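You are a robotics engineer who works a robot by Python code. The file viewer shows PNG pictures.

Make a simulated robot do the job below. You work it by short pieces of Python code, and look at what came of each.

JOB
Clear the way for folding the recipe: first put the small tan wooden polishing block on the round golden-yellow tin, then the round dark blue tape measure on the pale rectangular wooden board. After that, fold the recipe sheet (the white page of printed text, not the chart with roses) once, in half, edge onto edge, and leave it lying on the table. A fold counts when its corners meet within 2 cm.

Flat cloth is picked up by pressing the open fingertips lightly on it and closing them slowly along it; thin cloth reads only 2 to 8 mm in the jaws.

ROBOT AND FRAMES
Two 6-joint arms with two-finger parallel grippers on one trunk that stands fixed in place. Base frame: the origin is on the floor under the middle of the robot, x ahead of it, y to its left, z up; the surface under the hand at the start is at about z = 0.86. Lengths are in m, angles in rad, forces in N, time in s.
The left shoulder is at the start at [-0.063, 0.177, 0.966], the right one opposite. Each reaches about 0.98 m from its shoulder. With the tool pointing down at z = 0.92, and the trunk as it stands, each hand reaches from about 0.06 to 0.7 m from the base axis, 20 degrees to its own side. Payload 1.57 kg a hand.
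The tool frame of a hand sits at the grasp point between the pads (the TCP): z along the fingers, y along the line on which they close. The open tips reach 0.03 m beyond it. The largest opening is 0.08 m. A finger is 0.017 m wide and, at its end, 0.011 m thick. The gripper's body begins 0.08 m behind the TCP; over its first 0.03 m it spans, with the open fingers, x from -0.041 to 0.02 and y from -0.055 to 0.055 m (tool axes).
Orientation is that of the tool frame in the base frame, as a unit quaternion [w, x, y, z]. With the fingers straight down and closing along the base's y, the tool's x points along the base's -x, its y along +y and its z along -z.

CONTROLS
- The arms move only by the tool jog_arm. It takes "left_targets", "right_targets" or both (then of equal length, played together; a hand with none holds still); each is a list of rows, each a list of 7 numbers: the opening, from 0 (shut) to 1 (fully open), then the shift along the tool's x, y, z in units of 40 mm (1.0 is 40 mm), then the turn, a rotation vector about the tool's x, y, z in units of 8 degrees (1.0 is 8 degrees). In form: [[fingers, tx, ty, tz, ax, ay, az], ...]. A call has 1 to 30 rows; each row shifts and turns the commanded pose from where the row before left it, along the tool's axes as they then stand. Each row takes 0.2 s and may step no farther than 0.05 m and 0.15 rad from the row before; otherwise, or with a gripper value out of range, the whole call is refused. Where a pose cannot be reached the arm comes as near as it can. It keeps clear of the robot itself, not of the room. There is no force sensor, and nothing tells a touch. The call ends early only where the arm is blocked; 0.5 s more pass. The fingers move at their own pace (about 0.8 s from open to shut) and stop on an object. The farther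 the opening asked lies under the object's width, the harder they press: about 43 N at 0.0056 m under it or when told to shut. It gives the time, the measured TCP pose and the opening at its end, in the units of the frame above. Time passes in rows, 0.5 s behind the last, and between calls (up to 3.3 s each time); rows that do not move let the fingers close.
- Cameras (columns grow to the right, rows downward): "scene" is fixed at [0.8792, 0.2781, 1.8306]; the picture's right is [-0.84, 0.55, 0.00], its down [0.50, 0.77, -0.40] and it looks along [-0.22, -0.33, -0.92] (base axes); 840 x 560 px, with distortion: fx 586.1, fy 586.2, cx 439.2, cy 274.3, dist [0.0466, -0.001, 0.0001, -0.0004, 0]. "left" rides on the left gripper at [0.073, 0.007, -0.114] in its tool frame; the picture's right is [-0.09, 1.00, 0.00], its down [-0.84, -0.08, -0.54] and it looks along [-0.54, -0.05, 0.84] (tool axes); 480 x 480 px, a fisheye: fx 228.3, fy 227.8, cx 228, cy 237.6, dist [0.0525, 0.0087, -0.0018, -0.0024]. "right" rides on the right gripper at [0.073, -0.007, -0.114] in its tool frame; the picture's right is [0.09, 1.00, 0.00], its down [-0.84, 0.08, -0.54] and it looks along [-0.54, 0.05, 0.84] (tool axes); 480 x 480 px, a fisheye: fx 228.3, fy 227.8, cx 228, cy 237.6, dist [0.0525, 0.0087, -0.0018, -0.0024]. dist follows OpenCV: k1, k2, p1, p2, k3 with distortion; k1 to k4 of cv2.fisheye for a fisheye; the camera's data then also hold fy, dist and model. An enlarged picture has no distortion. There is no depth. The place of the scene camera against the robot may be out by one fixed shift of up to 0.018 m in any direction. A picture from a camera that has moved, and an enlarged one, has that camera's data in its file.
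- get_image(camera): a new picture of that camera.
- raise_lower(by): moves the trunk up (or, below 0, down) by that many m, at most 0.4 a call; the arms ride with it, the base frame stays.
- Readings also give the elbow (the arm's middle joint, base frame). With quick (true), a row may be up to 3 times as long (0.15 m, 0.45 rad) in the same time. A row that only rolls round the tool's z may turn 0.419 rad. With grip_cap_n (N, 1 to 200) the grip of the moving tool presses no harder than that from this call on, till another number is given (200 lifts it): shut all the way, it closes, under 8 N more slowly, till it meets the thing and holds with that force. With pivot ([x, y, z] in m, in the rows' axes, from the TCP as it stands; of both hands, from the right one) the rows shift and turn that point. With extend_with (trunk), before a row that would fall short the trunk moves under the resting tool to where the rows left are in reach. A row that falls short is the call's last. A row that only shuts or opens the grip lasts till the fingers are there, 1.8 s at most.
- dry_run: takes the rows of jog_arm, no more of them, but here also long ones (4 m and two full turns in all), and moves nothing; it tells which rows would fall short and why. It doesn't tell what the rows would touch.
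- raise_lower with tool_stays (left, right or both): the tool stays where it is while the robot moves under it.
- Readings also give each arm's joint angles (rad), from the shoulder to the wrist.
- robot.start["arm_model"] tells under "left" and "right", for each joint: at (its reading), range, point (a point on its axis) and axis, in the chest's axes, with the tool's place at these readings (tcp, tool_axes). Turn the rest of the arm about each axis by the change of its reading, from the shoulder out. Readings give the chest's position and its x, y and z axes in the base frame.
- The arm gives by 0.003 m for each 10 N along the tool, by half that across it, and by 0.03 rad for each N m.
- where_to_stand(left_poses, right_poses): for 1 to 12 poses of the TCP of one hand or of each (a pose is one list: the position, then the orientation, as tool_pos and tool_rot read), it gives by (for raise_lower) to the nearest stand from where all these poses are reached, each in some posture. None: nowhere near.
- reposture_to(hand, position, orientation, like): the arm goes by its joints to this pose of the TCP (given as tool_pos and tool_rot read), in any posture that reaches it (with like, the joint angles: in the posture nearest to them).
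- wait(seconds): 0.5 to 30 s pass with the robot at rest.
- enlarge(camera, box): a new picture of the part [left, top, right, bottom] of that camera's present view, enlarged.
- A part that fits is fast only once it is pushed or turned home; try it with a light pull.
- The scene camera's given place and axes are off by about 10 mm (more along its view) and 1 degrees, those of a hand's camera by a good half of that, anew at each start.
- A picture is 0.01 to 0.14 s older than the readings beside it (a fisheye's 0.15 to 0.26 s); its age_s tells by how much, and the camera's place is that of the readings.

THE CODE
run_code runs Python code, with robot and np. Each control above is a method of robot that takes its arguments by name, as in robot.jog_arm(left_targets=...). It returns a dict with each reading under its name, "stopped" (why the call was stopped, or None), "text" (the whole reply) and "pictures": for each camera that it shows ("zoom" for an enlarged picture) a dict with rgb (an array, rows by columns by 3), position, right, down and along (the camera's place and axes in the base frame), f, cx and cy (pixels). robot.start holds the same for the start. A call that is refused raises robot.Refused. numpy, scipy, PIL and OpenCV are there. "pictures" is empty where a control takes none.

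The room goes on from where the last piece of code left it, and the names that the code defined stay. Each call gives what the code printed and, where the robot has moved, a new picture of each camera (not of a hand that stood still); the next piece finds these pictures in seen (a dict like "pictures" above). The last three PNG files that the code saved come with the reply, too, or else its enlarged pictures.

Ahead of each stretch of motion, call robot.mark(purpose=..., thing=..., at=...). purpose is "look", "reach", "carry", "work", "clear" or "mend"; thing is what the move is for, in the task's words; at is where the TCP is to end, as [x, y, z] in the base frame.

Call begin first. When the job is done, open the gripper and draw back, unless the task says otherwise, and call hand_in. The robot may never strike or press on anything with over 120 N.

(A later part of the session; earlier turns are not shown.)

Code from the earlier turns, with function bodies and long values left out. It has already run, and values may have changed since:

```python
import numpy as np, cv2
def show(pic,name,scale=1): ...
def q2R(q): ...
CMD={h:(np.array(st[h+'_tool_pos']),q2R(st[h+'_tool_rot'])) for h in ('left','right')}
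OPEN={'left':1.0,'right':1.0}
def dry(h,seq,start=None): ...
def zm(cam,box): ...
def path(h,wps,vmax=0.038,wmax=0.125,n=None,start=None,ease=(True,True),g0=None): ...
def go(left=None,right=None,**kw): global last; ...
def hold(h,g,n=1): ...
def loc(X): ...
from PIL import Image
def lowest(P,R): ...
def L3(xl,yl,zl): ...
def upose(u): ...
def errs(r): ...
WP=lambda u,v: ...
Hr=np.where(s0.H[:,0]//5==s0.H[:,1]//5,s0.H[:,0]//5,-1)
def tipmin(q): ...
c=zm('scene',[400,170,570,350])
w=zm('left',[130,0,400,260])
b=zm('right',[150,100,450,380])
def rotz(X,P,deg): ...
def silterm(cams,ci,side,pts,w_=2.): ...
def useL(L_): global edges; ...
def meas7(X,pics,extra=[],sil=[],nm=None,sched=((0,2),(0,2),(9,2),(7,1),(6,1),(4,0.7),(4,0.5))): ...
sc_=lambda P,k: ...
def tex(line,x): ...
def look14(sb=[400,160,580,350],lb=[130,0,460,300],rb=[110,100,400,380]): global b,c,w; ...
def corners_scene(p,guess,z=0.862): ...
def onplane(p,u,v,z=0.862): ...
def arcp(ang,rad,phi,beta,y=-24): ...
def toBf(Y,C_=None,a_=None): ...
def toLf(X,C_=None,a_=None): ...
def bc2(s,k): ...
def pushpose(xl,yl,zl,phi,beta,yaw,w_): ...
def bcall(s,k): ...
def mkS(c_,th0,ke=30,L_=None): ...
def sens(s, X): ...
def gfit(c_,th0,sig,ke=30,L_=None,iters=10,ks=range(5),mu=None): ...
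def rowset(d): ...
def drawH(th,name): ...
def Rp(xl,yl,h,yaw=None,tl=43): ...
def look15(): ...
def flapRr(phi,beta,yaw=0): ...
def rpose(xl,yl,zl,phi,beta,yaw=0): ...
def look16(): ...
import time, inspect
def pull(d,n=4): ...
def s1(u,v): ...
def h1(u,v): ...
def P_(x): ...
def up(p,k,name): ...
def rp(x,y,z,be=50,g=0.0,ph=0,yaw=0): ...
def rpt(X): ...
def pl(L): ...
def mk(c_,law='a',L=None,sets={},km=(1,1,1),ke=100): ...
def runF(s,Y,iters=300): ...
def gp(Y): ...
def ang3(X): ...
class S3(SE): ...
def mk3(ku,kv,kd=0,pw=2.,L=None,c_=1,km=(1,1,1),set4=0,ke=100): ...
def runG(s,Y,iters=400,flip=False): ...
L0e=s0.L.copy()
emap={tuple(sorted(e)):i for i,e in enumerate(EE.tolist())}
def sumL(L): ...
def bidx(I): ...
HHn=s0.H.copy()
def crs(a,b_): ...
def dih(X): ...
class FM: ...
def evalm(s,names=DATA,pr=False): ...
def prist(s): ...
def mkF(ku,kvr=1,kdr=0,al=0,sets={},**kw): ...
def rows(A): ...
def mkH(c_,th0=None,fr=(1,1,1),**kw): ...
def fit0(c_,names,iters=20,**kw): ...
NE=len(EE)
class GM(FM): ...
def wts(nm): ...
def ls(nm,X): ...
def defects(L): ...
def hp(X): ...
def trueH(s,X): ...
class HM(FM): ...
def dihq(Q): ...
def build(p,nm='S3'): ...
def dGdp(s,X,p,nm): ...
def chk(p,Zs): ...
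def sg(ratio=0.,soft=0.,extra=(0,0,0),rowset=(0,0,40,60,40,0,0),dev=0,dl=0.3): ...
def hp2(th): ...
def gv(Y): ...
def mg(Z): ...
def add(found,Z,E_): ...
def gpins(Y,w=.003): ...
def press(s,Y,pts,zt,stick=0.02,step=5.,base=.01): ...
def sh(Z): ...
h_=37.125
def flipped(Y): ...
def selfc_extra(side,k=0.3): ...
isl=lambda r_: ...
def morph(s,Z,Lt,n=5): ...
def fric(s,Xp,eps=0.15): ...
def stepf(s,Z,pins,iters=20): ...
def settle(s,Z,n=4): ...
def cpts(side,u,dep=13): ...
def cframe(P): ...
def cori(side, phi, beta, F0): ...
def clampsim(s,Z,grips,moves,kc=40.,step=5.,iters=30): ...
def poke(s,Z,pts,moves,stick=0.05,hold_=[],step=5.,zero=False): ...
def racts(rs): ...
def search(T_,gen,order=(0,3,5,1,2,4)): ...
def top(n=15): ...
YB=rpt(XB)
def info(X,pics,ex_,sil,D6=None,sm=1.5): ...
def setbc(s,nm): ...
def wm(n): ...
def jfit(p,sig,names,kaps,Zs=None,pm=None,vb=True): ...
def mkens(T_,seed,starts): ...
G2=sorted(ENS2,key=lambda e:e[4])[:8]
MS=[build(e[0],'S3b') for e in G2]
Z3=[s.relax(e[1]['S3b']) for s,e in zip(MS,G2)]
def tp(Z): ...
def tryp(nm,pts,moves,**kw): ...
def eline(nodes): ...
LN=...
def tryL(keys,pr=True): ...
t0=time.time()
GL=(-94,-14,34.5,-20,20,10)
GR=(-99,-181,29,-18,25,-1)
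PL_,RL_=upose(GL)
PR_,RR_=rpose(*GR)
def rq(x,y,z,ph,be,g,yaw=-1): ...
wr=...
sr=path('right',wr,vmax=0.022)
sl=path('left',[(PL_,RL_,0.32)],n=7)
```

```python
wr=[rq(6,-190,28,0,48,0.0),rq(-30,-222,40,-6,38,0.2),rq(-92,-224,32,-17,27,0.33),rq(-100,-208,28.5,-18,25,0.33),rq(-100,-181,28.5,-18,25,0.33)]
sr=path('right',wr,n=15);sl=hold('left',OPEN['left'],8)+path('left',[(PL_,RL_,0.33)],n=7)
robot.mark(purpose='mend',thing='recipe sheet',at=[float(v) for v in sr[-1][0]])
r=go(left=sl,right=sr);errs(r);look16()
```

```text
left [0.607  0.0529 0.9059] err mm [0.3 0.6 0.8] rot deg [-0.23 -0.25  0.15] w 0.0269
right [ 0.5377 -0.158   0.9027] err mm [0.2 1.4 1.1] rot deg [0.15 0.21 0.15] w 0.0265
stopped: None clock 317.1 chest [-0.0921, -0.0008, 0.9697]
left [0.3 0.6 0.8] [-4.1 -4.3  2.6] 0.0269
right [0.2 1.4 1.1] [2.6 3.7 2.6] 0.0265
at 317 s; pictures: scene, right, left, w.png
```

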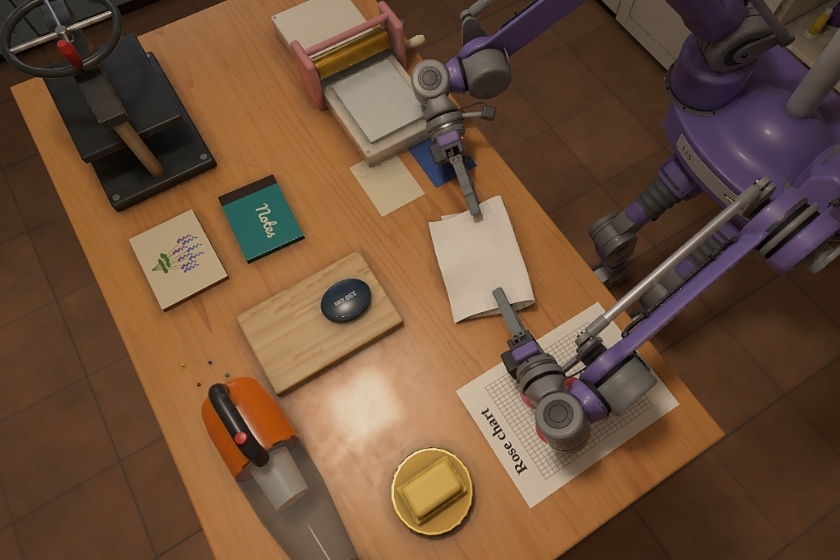

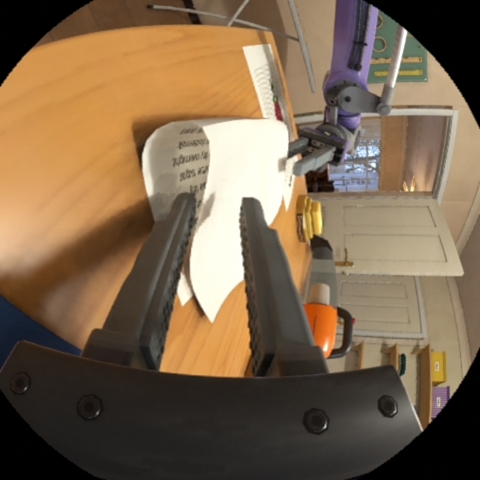

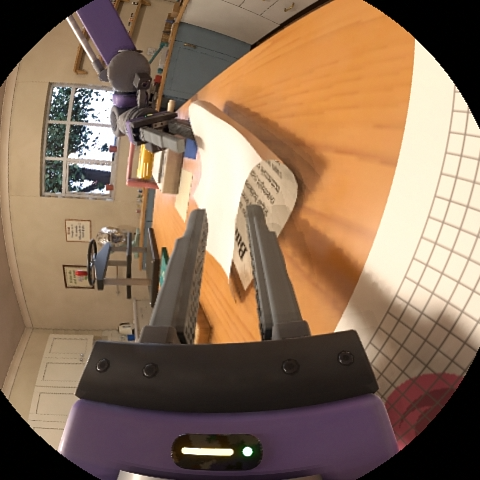

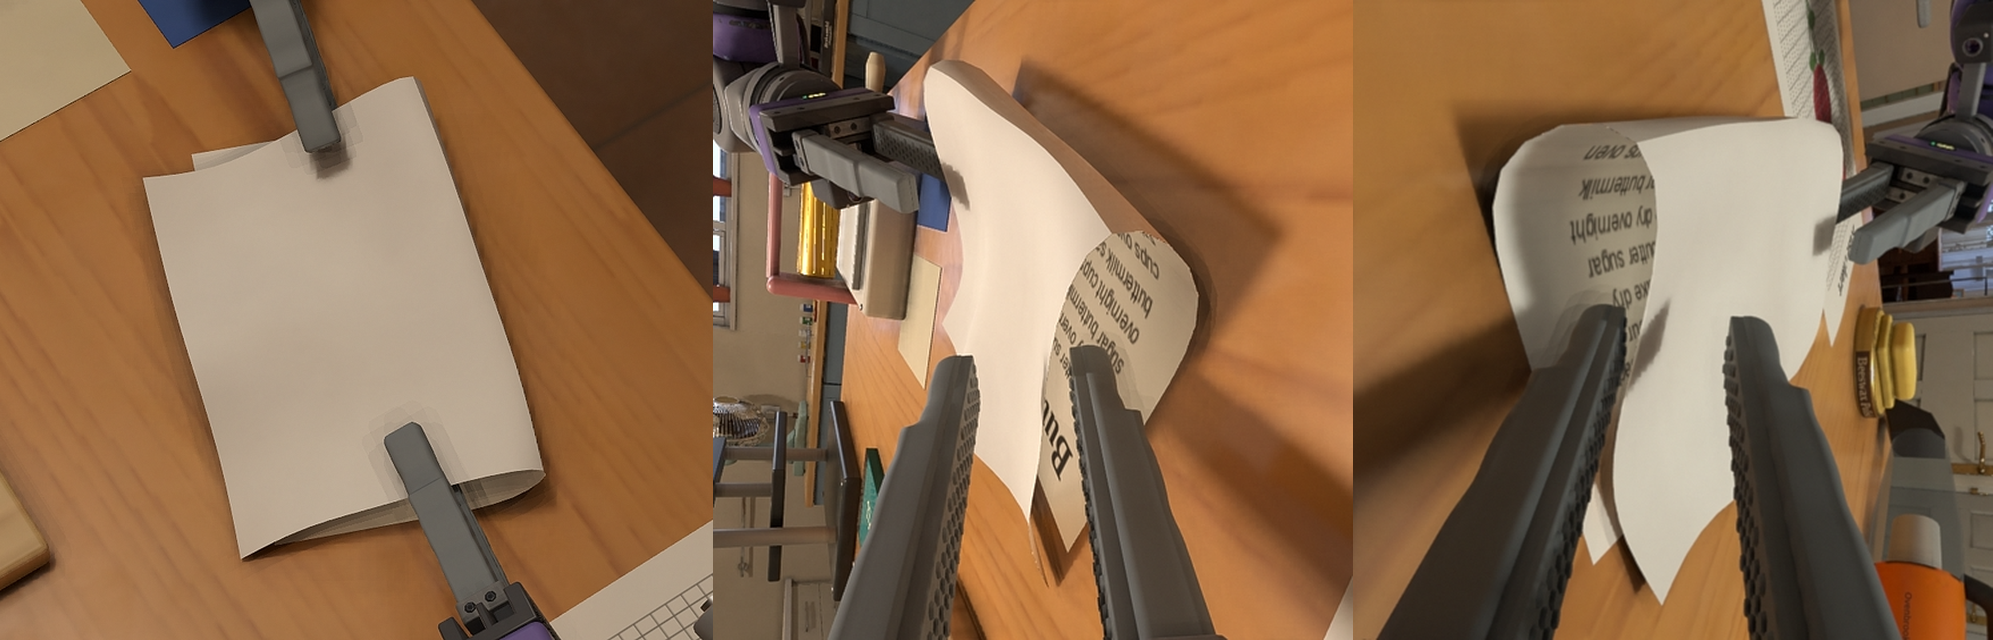

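```python
GL2=(-94,-15,43,-20,15,10);GR2=(-100,-180,39,-18,21,-1)
P1,R1=upose(GL2);P2_,R2_=rpose(*GR2);print(lowest(P1,R1),lowest(P2_,R2_))
sl=hold('left',0.0,1)+path('left',[(P1,R1,0.0)],n=5,g0=0.0);sr=hold('right',0.0,1)+path('right',[(P2_,R2_,0.0)],n=5,g0=0.0)
print(dry('left',sl)['text'],dry('right',sr)['text'])
robot.mark(purpose='mend',thing='recipe sheet',at=[float(v) for v in P2_])
r=go(left=sl,right=sr,grip_cap_n=200);errs(r)
P0={h:CMD[h][0].copy() for h in CMD};dv=L3(*GL2[:3])-L3(*GR2[:3]);dv/=np.linalg.norm(dv)
def tipd(r):
    tl=np.array(r['left_tool_pos'])+q2R(r['left_tool_rot'])[:,2]*0.022;tr=np.array(r['right_tool_pos'])+q2R(r['right_tool_rot'])[:,2]*0.022;return round(np.linalg.norm(tl-tr)*1000,1)
print(tipd(r));look16();K0=(c,w,b)
```

```text
0.8668082768563636 0.8759875761859126
every row is in reach every row is in reach
left [0.6057 0.0532 0.9123] err mm [0.1 1.  1. ] rot deg [-0.04 -0.27 -0.12] w 0.0015
right [ 0.5385 -0.1585  0.9107] err mm [1.5 0.5 0.5] rot deg [-0.15  0.04  0.24] w 0.0017
stopped: None clock 319.2 chest [-0.0921, -0.0008, 0.9697]
left [0.1 1.  1. ] [-0.7 -4.8 -2.2] 0.0015
right [1.5 0.5 0.5] [-2.6  0.6  4.2] 0.0017
180.4
at 319 s; pictures: scene, right, left, w.png
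```

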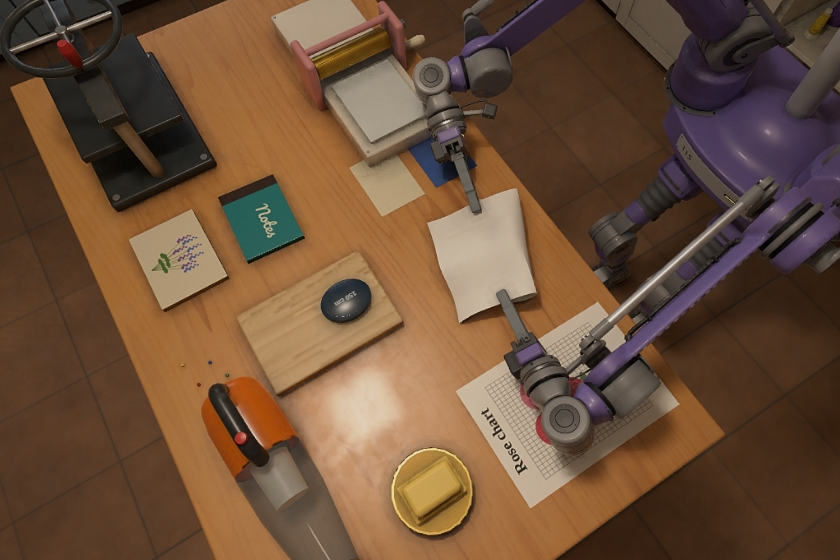

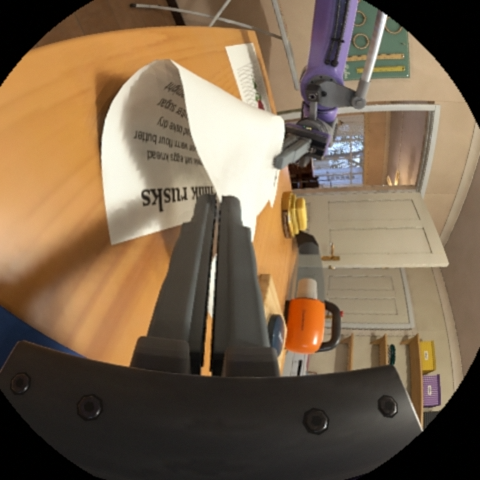

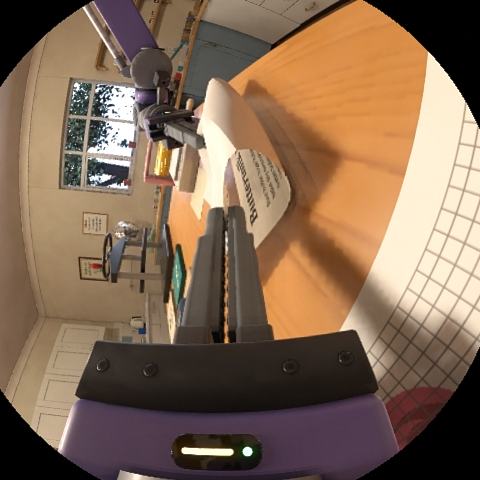

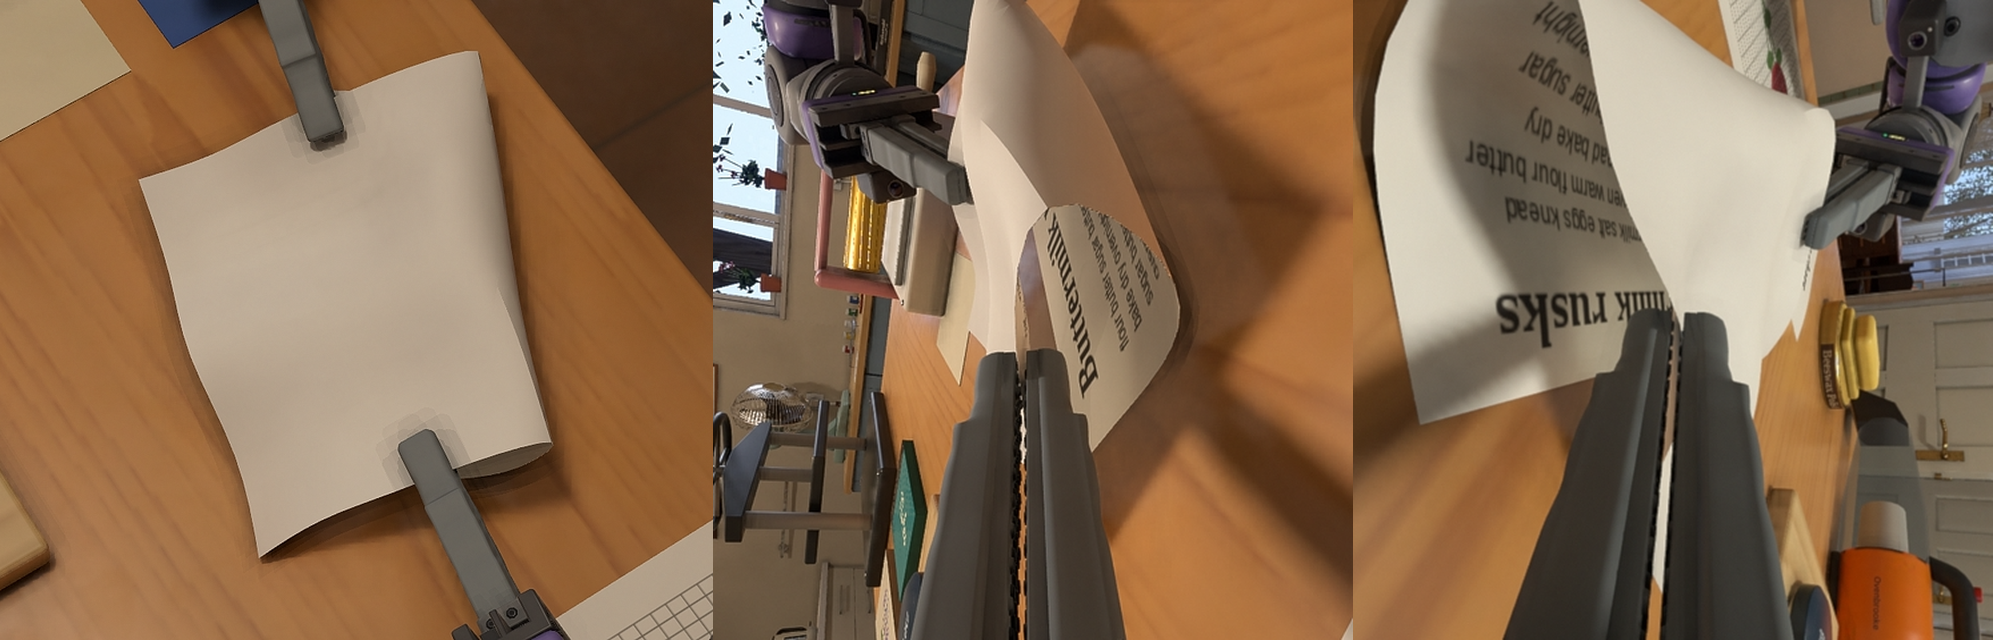

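```python
r=pull(22,n=5);print(r['left_width'],r['right_width']);look16();K1=(c,w,b)
```

```text
left [0.6074 0.0558 0.9108] err mm [-1.9 -6.8 -0.8] rot deg [-0.09 -0.23 -0.44] w 0.0015
right [ 0.5347 -0.1619  0.9106] err mm [1.4 7.4 0.6] rot deg [ 0.92 -0.32 -0.08] w 0.0017
stopped: None clock 320.5 chest [-0.0921, -0.0008, 0.9697]
left [-1.9 -6.8 -0.8] [-1.6 -4.  -7.7] 0.0015
right [1.4 7.4 0.6] [16.1 -5.6 -1.3] 0.0017
lag 14.5 tip dist 187.6
0.0015 0.0017
at 321 s; pictures: scene, right, w.png
```

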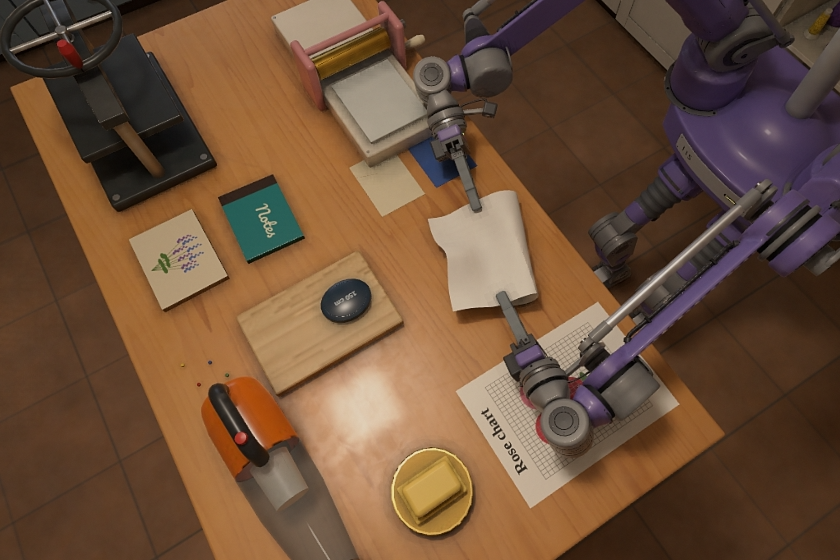

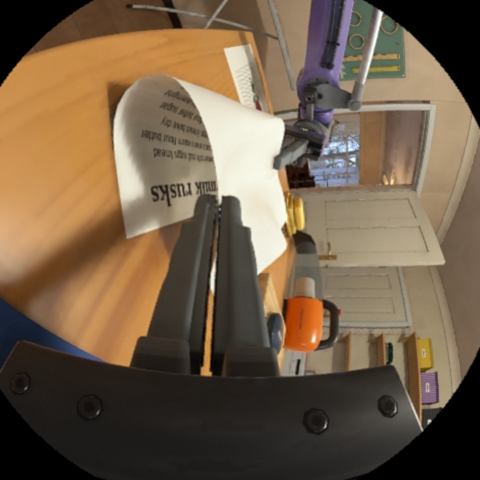

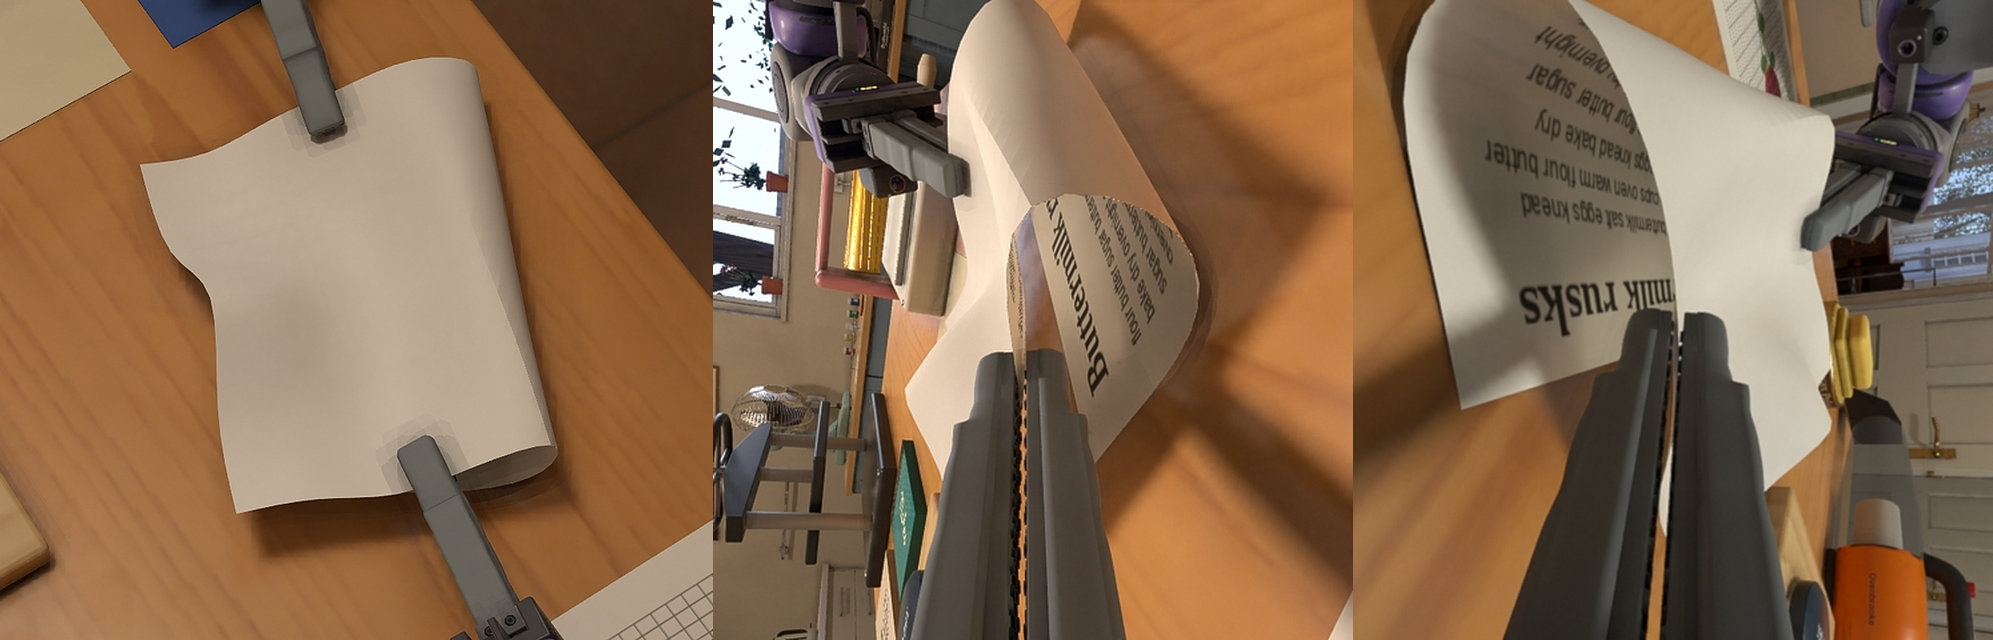

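```python
r=pull(34,n=4);print(r['left_width'],r['right_width']);look16();K2=(c,w,b)
```

```text
left [0.6075 0.0567 0.9117] err mm [ -3.9 -11.5  -0. ] rot deg [-0.19 -0.19 -0.59] w 0.0015
right [ 0.535  -0.1627  0.9106] err mm [ 3.8 12.3  0.8] rot deg [ 1.33 -0.46 -0.05] w 0.0018
stopped: None clock 322.2 chest [-0.0921, -0.0008, 0.9697]
left [ -3.9 -11.5  -0. ] [ -3.3  -3.3 -10.3] 0.0015
right [ 3.8 12.3  0.8] [23.2 -7.9 -0.8] 0.0018
lag 25.0 tip dist 189.1
0.0015 0.0018
at 323 s; pictures: scene, w.png
```

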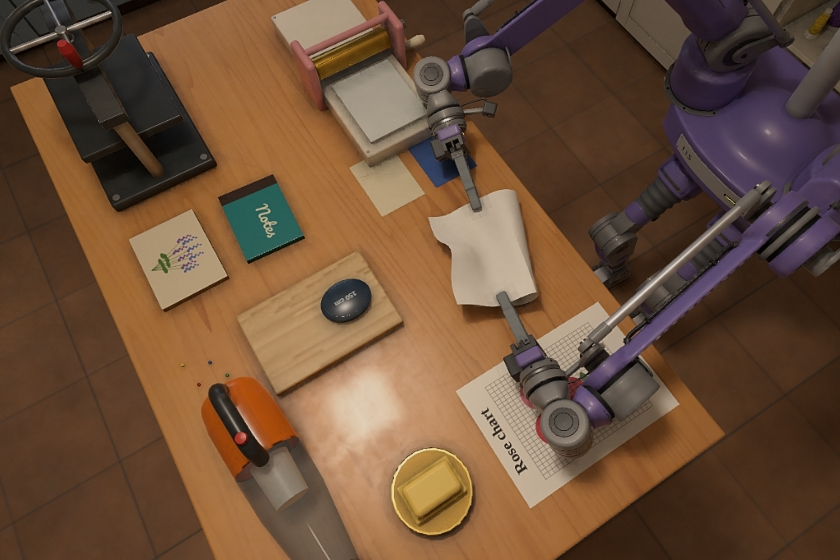

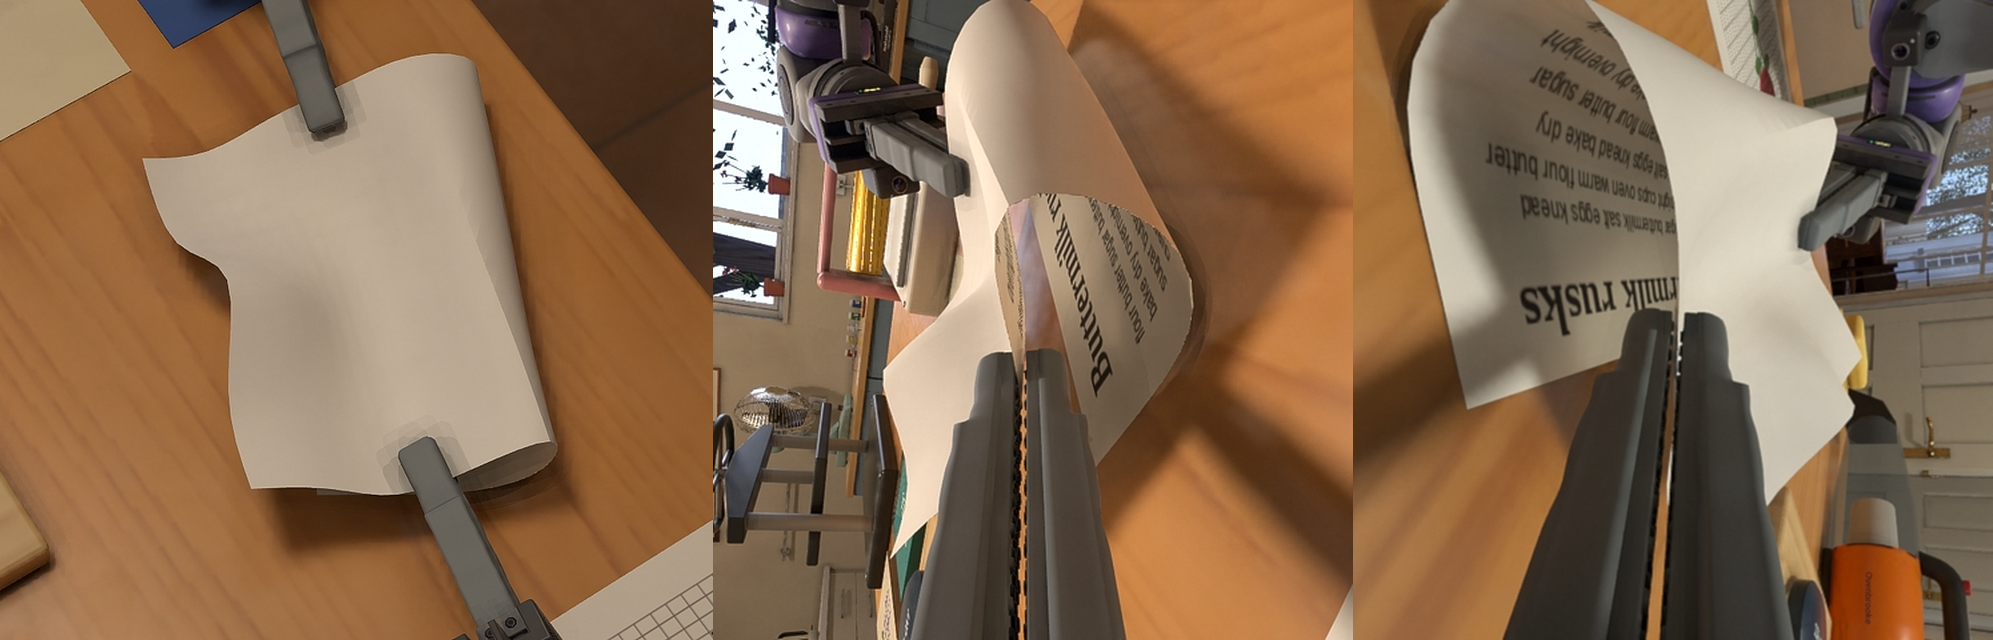

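```python
r=pull(44,n=4);print(r['left_width'],r['right_width']);look16();K3=(c,w,b)
```

```text
left [0.6066 0.0557 0.9114] err mm [ -6.5 -17.2  -0.4] rot deg [-0.37 -0.15 -0.72] w 0.0015
right [ 0.534  -0.1638  0.9112] err mm [ 4.5 15.9  1.5] rot deg [ 1.64 -0.5  -0.11] w 0.0018
stopped: None clock 324.1 chest [-0.0921, -0.0008, 0.9697]
left [ -6.5 -17.2  -0.4] [ -6.5  -2.6 -12.6] 0.0015
right [ 4.5 15.9  1.5] [28.6 -8.7 -1.9] 0.0018
lag 34.9 tip dist 189.2
0.0015 0.0018
at 324 s; pictures: scene, w.png
```

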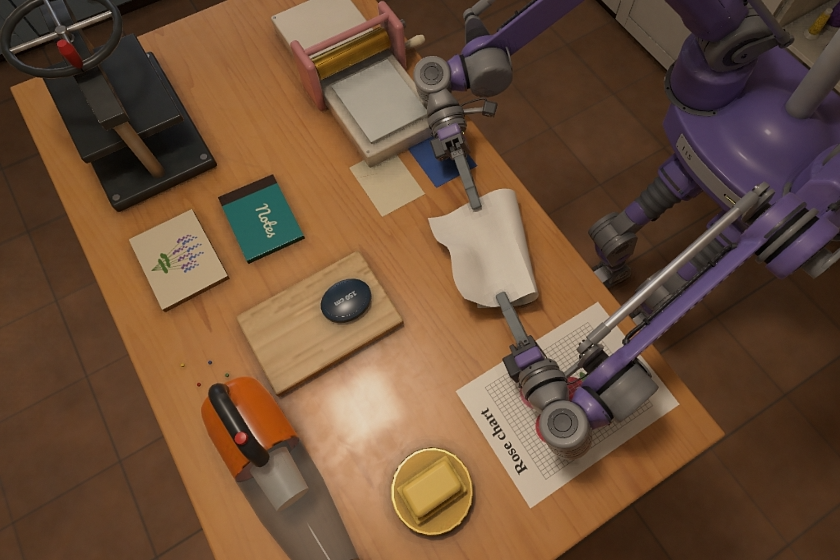

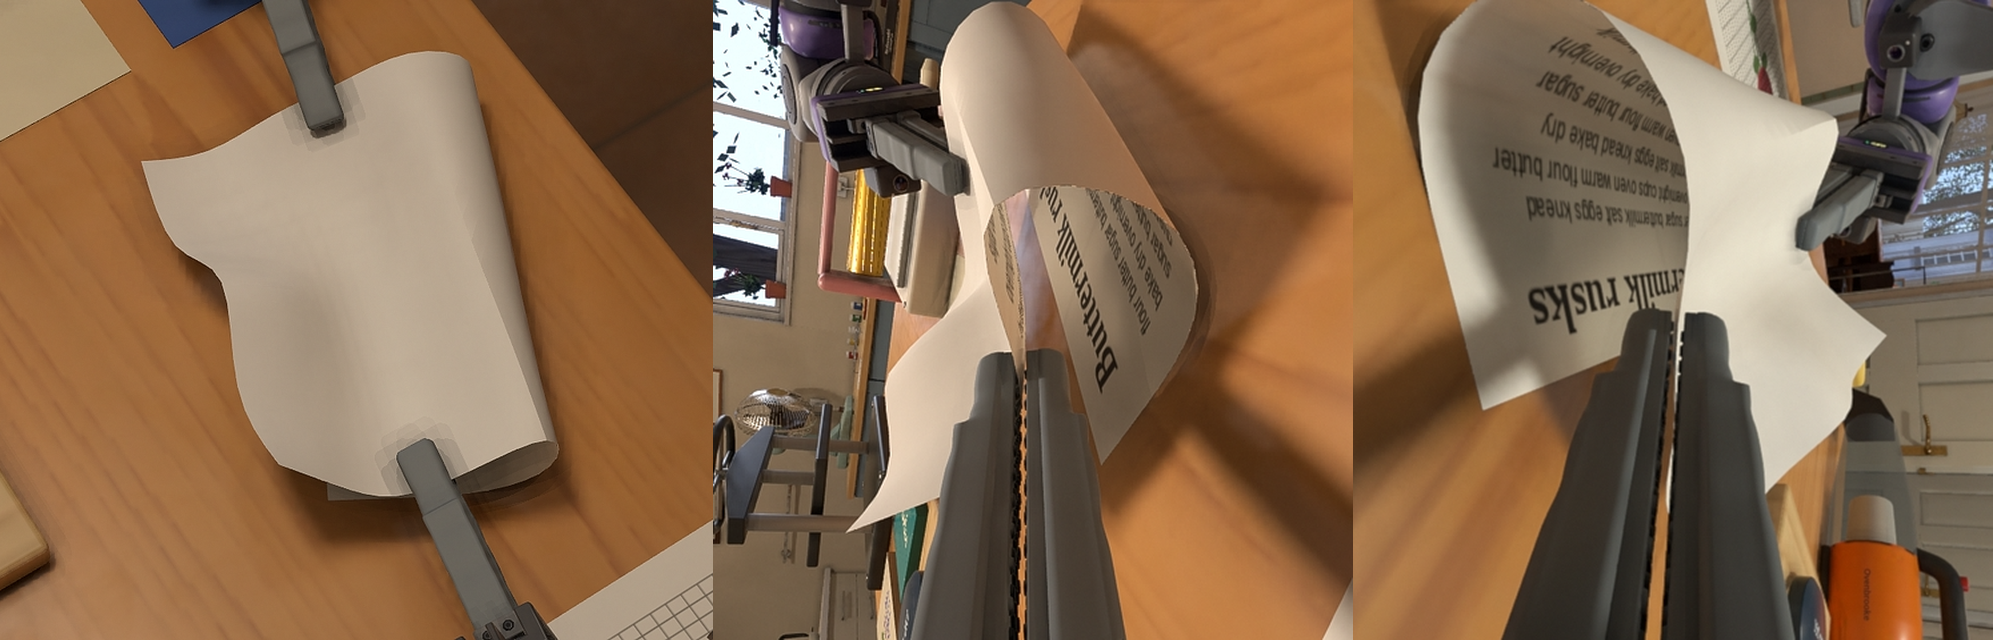

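```python
r=pull(5,n=6);print(r['left_width'],r['right_width']);look16();K4=(c,w,b)
```

```text
left [0.6059 0.0549 0.9113] err mm [-0.6  0.3 -0.1] rot deg [ 0.15 -0.4   0.07] w 0.0015
right [ 0.5367 -0.1617  0.9112] err mm [ 0.5 -0.4  1. ] rot deg [0.07 0.08 0.1 ] w 0.0015
stopped: None clock 325.8 chest [-0.0921, -0.0008, 0.9697]
left [-0.6  0.3 -0.1] [ 2.6 -7.   1.3] 0.0015
right [ 0.5 -0.4  1. ] [1.2 1.5 1.7] 0.0015
lag -0.3 tip dist 185.6
0.0015 0.0015
at 326 s; pictures: scene, w.png
```

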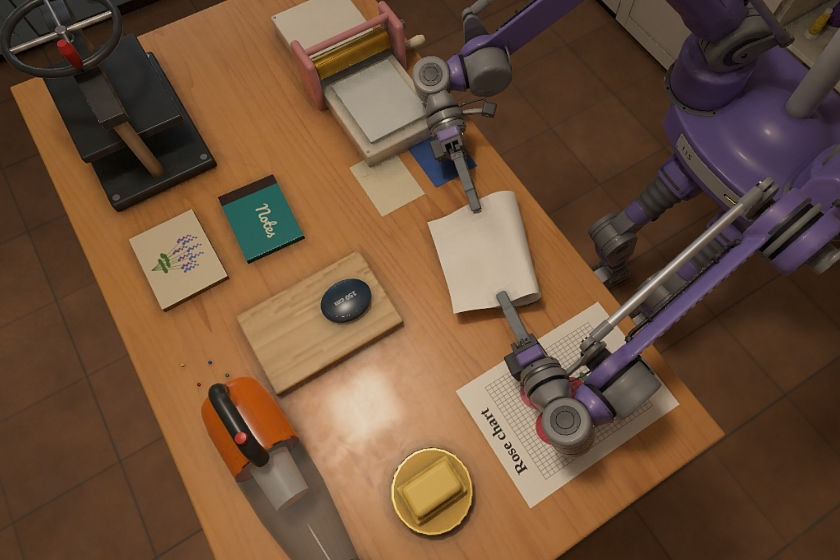

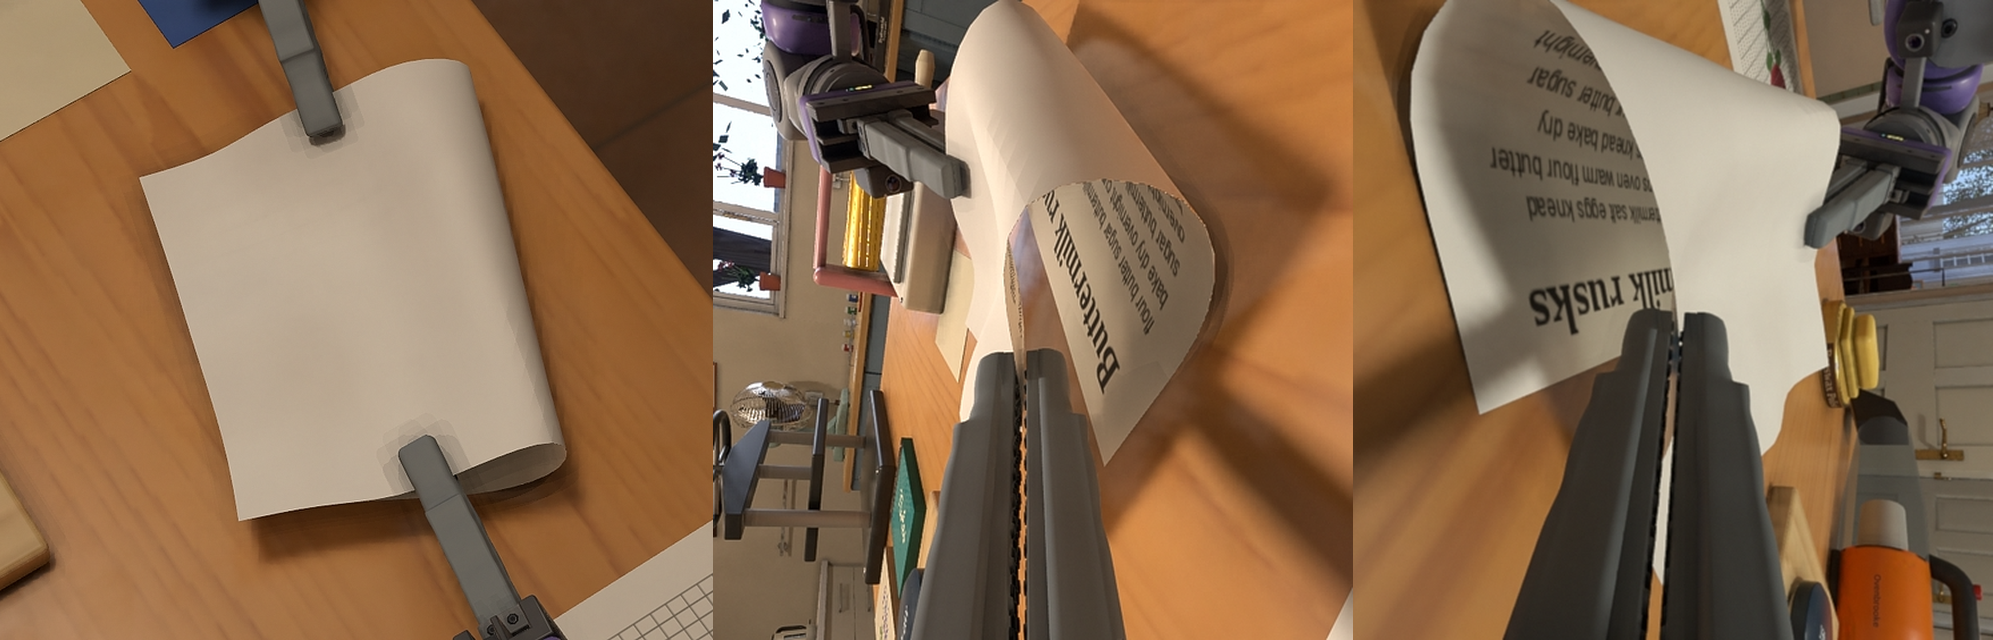

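```python
def crop(p,box,k): return np.array(Image.fromarray(p['rgb']).crop(box).resize((int((box[2]-box[0])*k),int((box[3]-box[1])*k)),Image.LANCZOS))
rows_=[]
for K in (K0,K1,K3,K4):
    rows_.append(np.vstack([crop(K[0],(330,50,450,150),4),crop(K[0],(430,370,550,470),4)]))
show(np.hstack(rows_),'w.png')
```

```text
at 326 s; pictures: w.png
```

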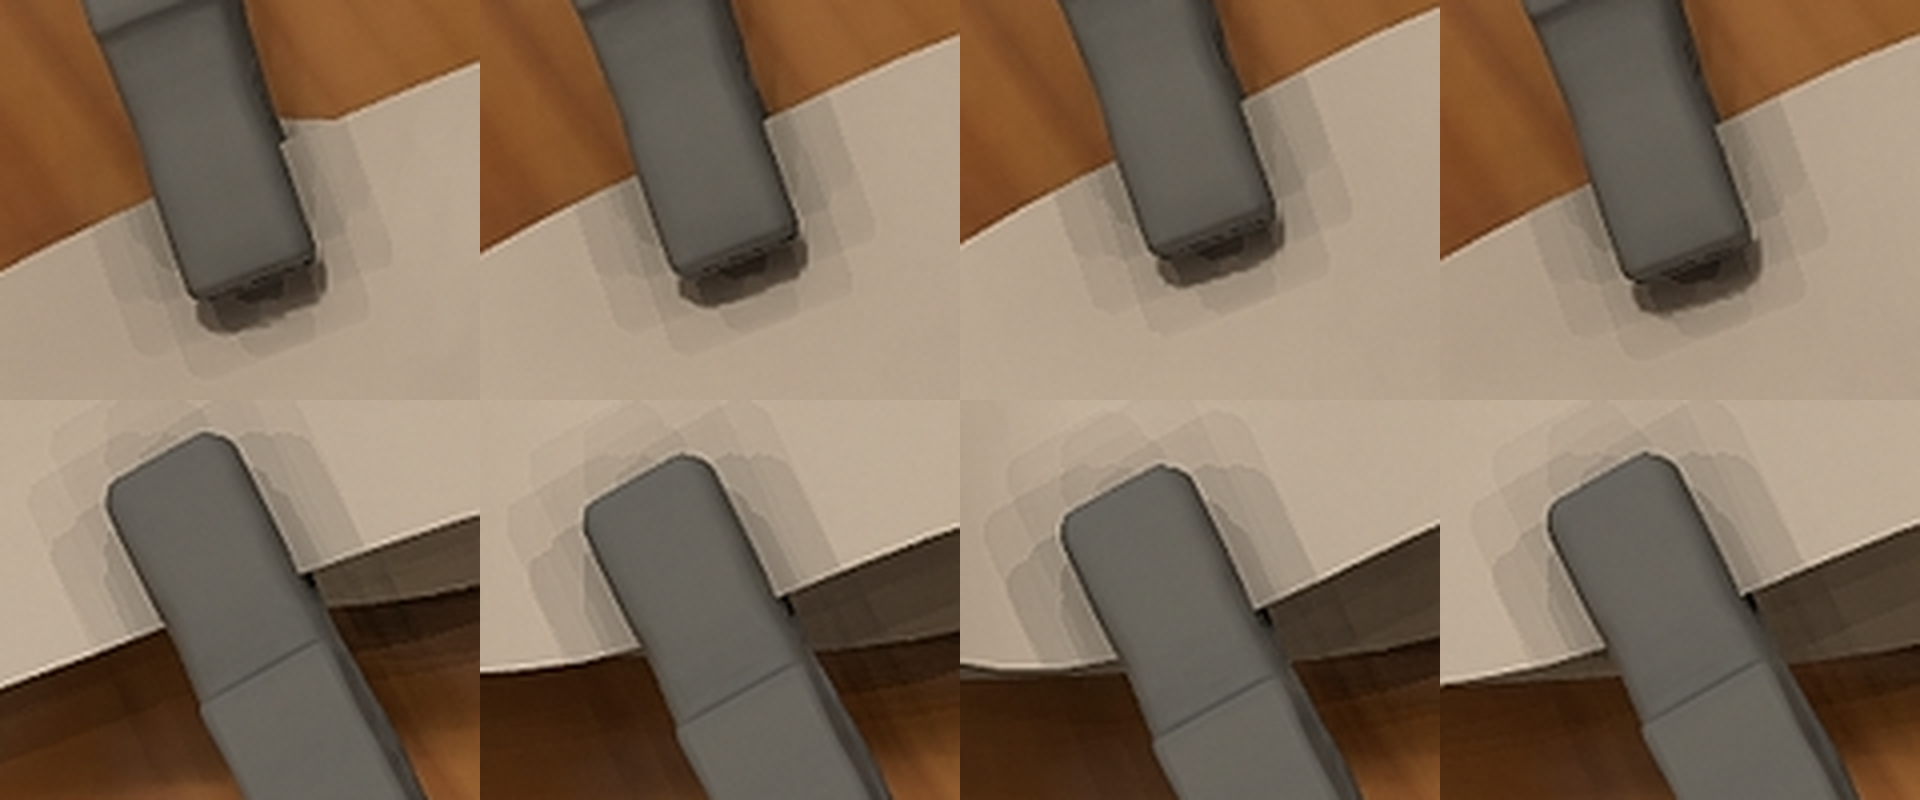

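```python
for nm,K,ox,pr_,pl_ in (('K1',K1,480,[(636,176),(765,122)],[(636,650),(778,597)]),('K3',K3,960,[(1115,162),(1242,102)],[(1115,660),(1255,608)]),('K4',K4,1440,[(1588,184),(1716,127)],[(1603,651),(1741,596)])):
    a1=np.mean([onplane(K[0],(u-ox+.5)/4-.5+330,(v+.5)/4-.5+50,z) for (u,v),z in zip(pr_,(0.903,0.909))],0);a2=np.mean([onplane(K[0],(u-ox+.5)/4-.5+430,(v-400+.5)/4-.5+370,z) for (u,v),z in zip(pl_,(0.906,0.912))],0)
    print(nm,loc(a1).round(1),loc(a2).round(1),(np.linalg.norm(a1-a2)*1000).round(1))
cH=zm('scene',[400,170,580,345]);wH=zm('left',[140,60,330,290]);bH=zm('right',[80,50,330,300])
up(cH,1.3,'o1.png');up(bH,2,'o2.png');up(wH,2,'o3.png')
```

```text
K1 [ -98.3 -198.    45. ] [-93.8   4.9  48. ] 203.0
K3 [ -98.8 -200.6   45. ] [-93.2   6.2  48. ] 206.9
K4 [ -96.9 -197.3   45. ] [-94.4   5.1  48. ] 202.4
at 326 s; pictures: o1.png, o2.png, o3.png
```

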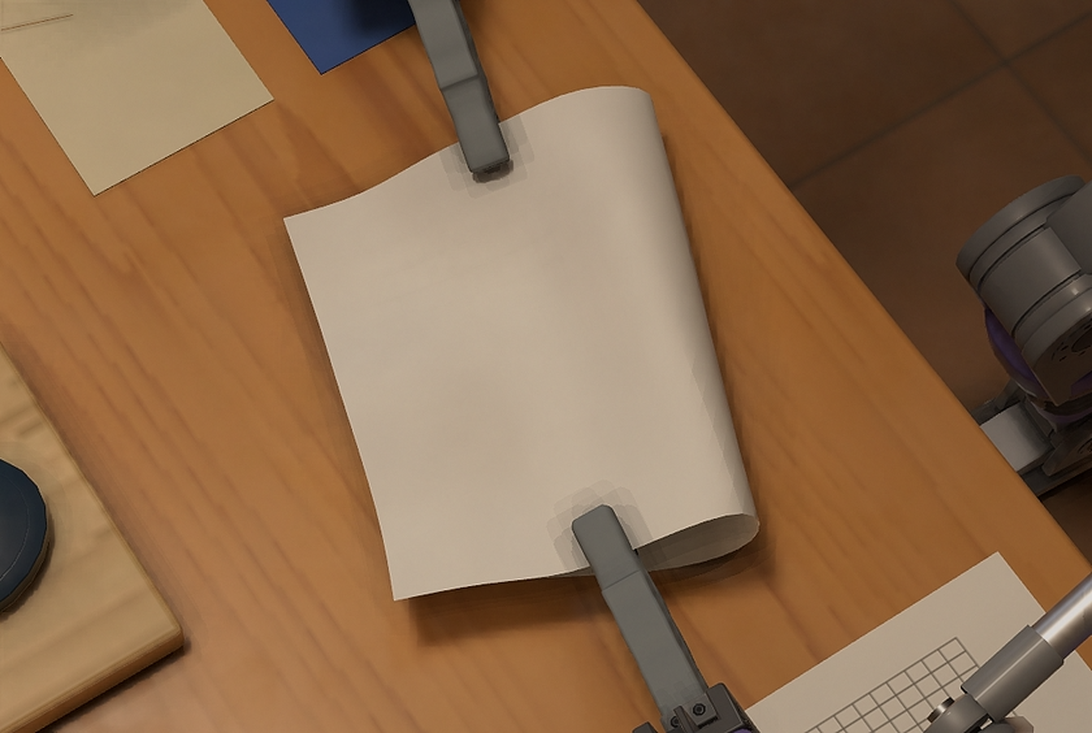

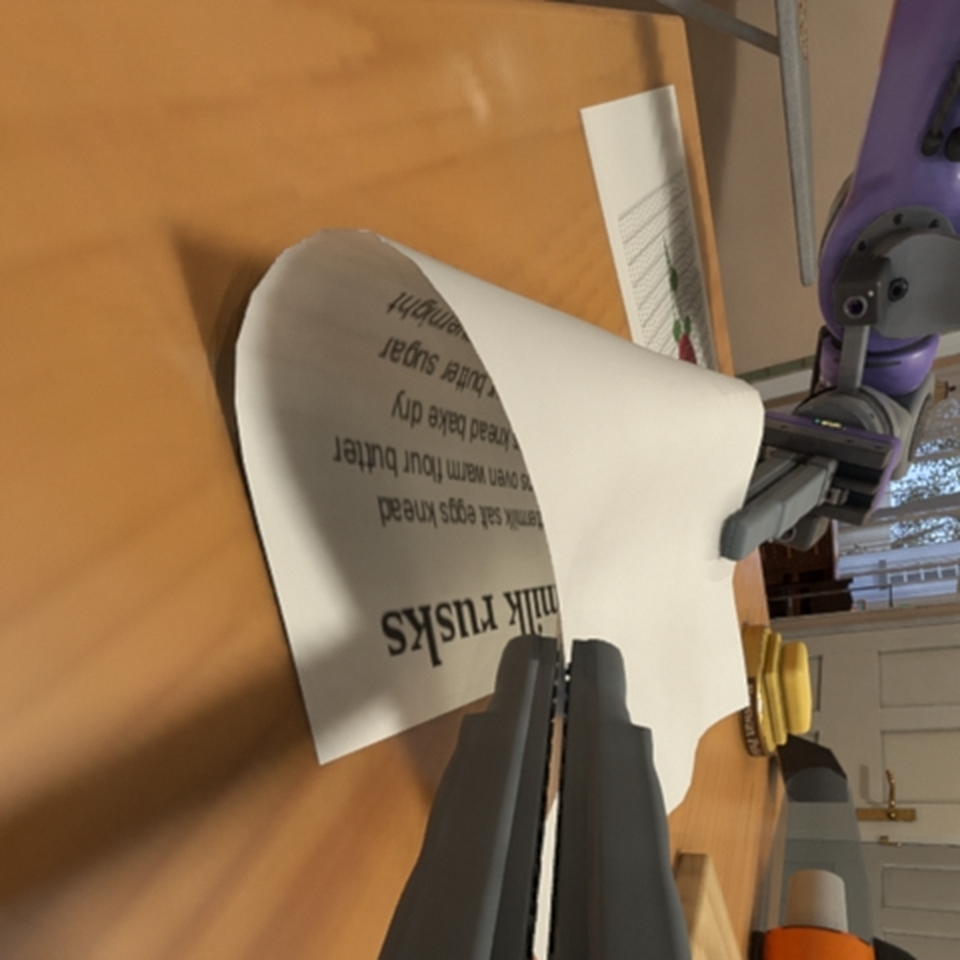

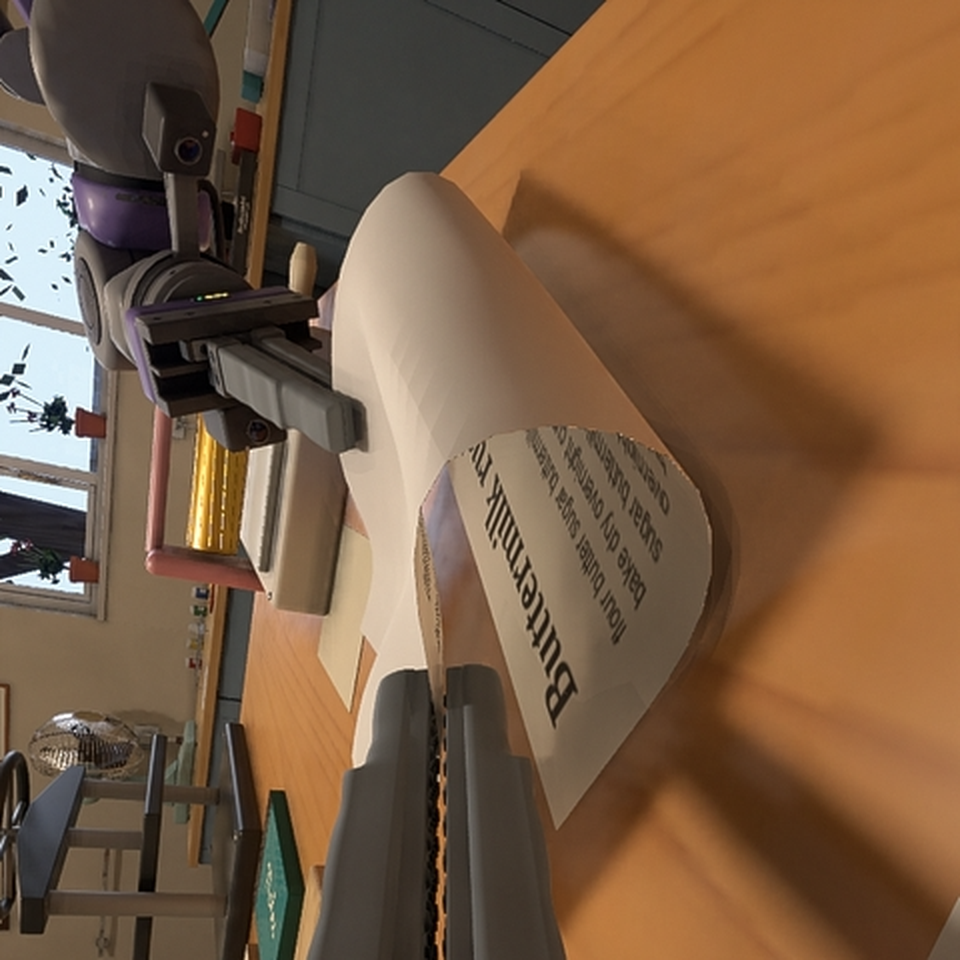

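```python
KH=(cH,wH,bH)
r=pull(22,n=5);look16();K5=(c,w,b)
show(np.hstack([np.vstack([crop(K[0],(330,50,450,150),4),crop(K[0],(430,370,550,470),4)]) for K in (K1,K5)]),'o1.png')
```

```text
left [0.608  0.0557 0.9112] err mm [-1.3 -6.9 -0.4] rot deg [ 0.02 -0.25 -0.3 ] w 0.0015
right [ 0.5363 -0.1626  0.9103] err mm [3.  6.7 0.3] rot deg [ 0.88 -0.05 -0.03] w 0.0015
stopped: None clock 327.6 chest [-0.092, -0.0008, 0.9697]
left [-1.3 -6.9 -0.4] [ 0.4 -4.3 -5.3] 0.0015
right [3.  6.7 0.3] [15.3 -0.9 -0.5] 0.0015
lag 14.3 tip dist 187.9
at 328 s; pictures: scene, w.png, o1.png
```

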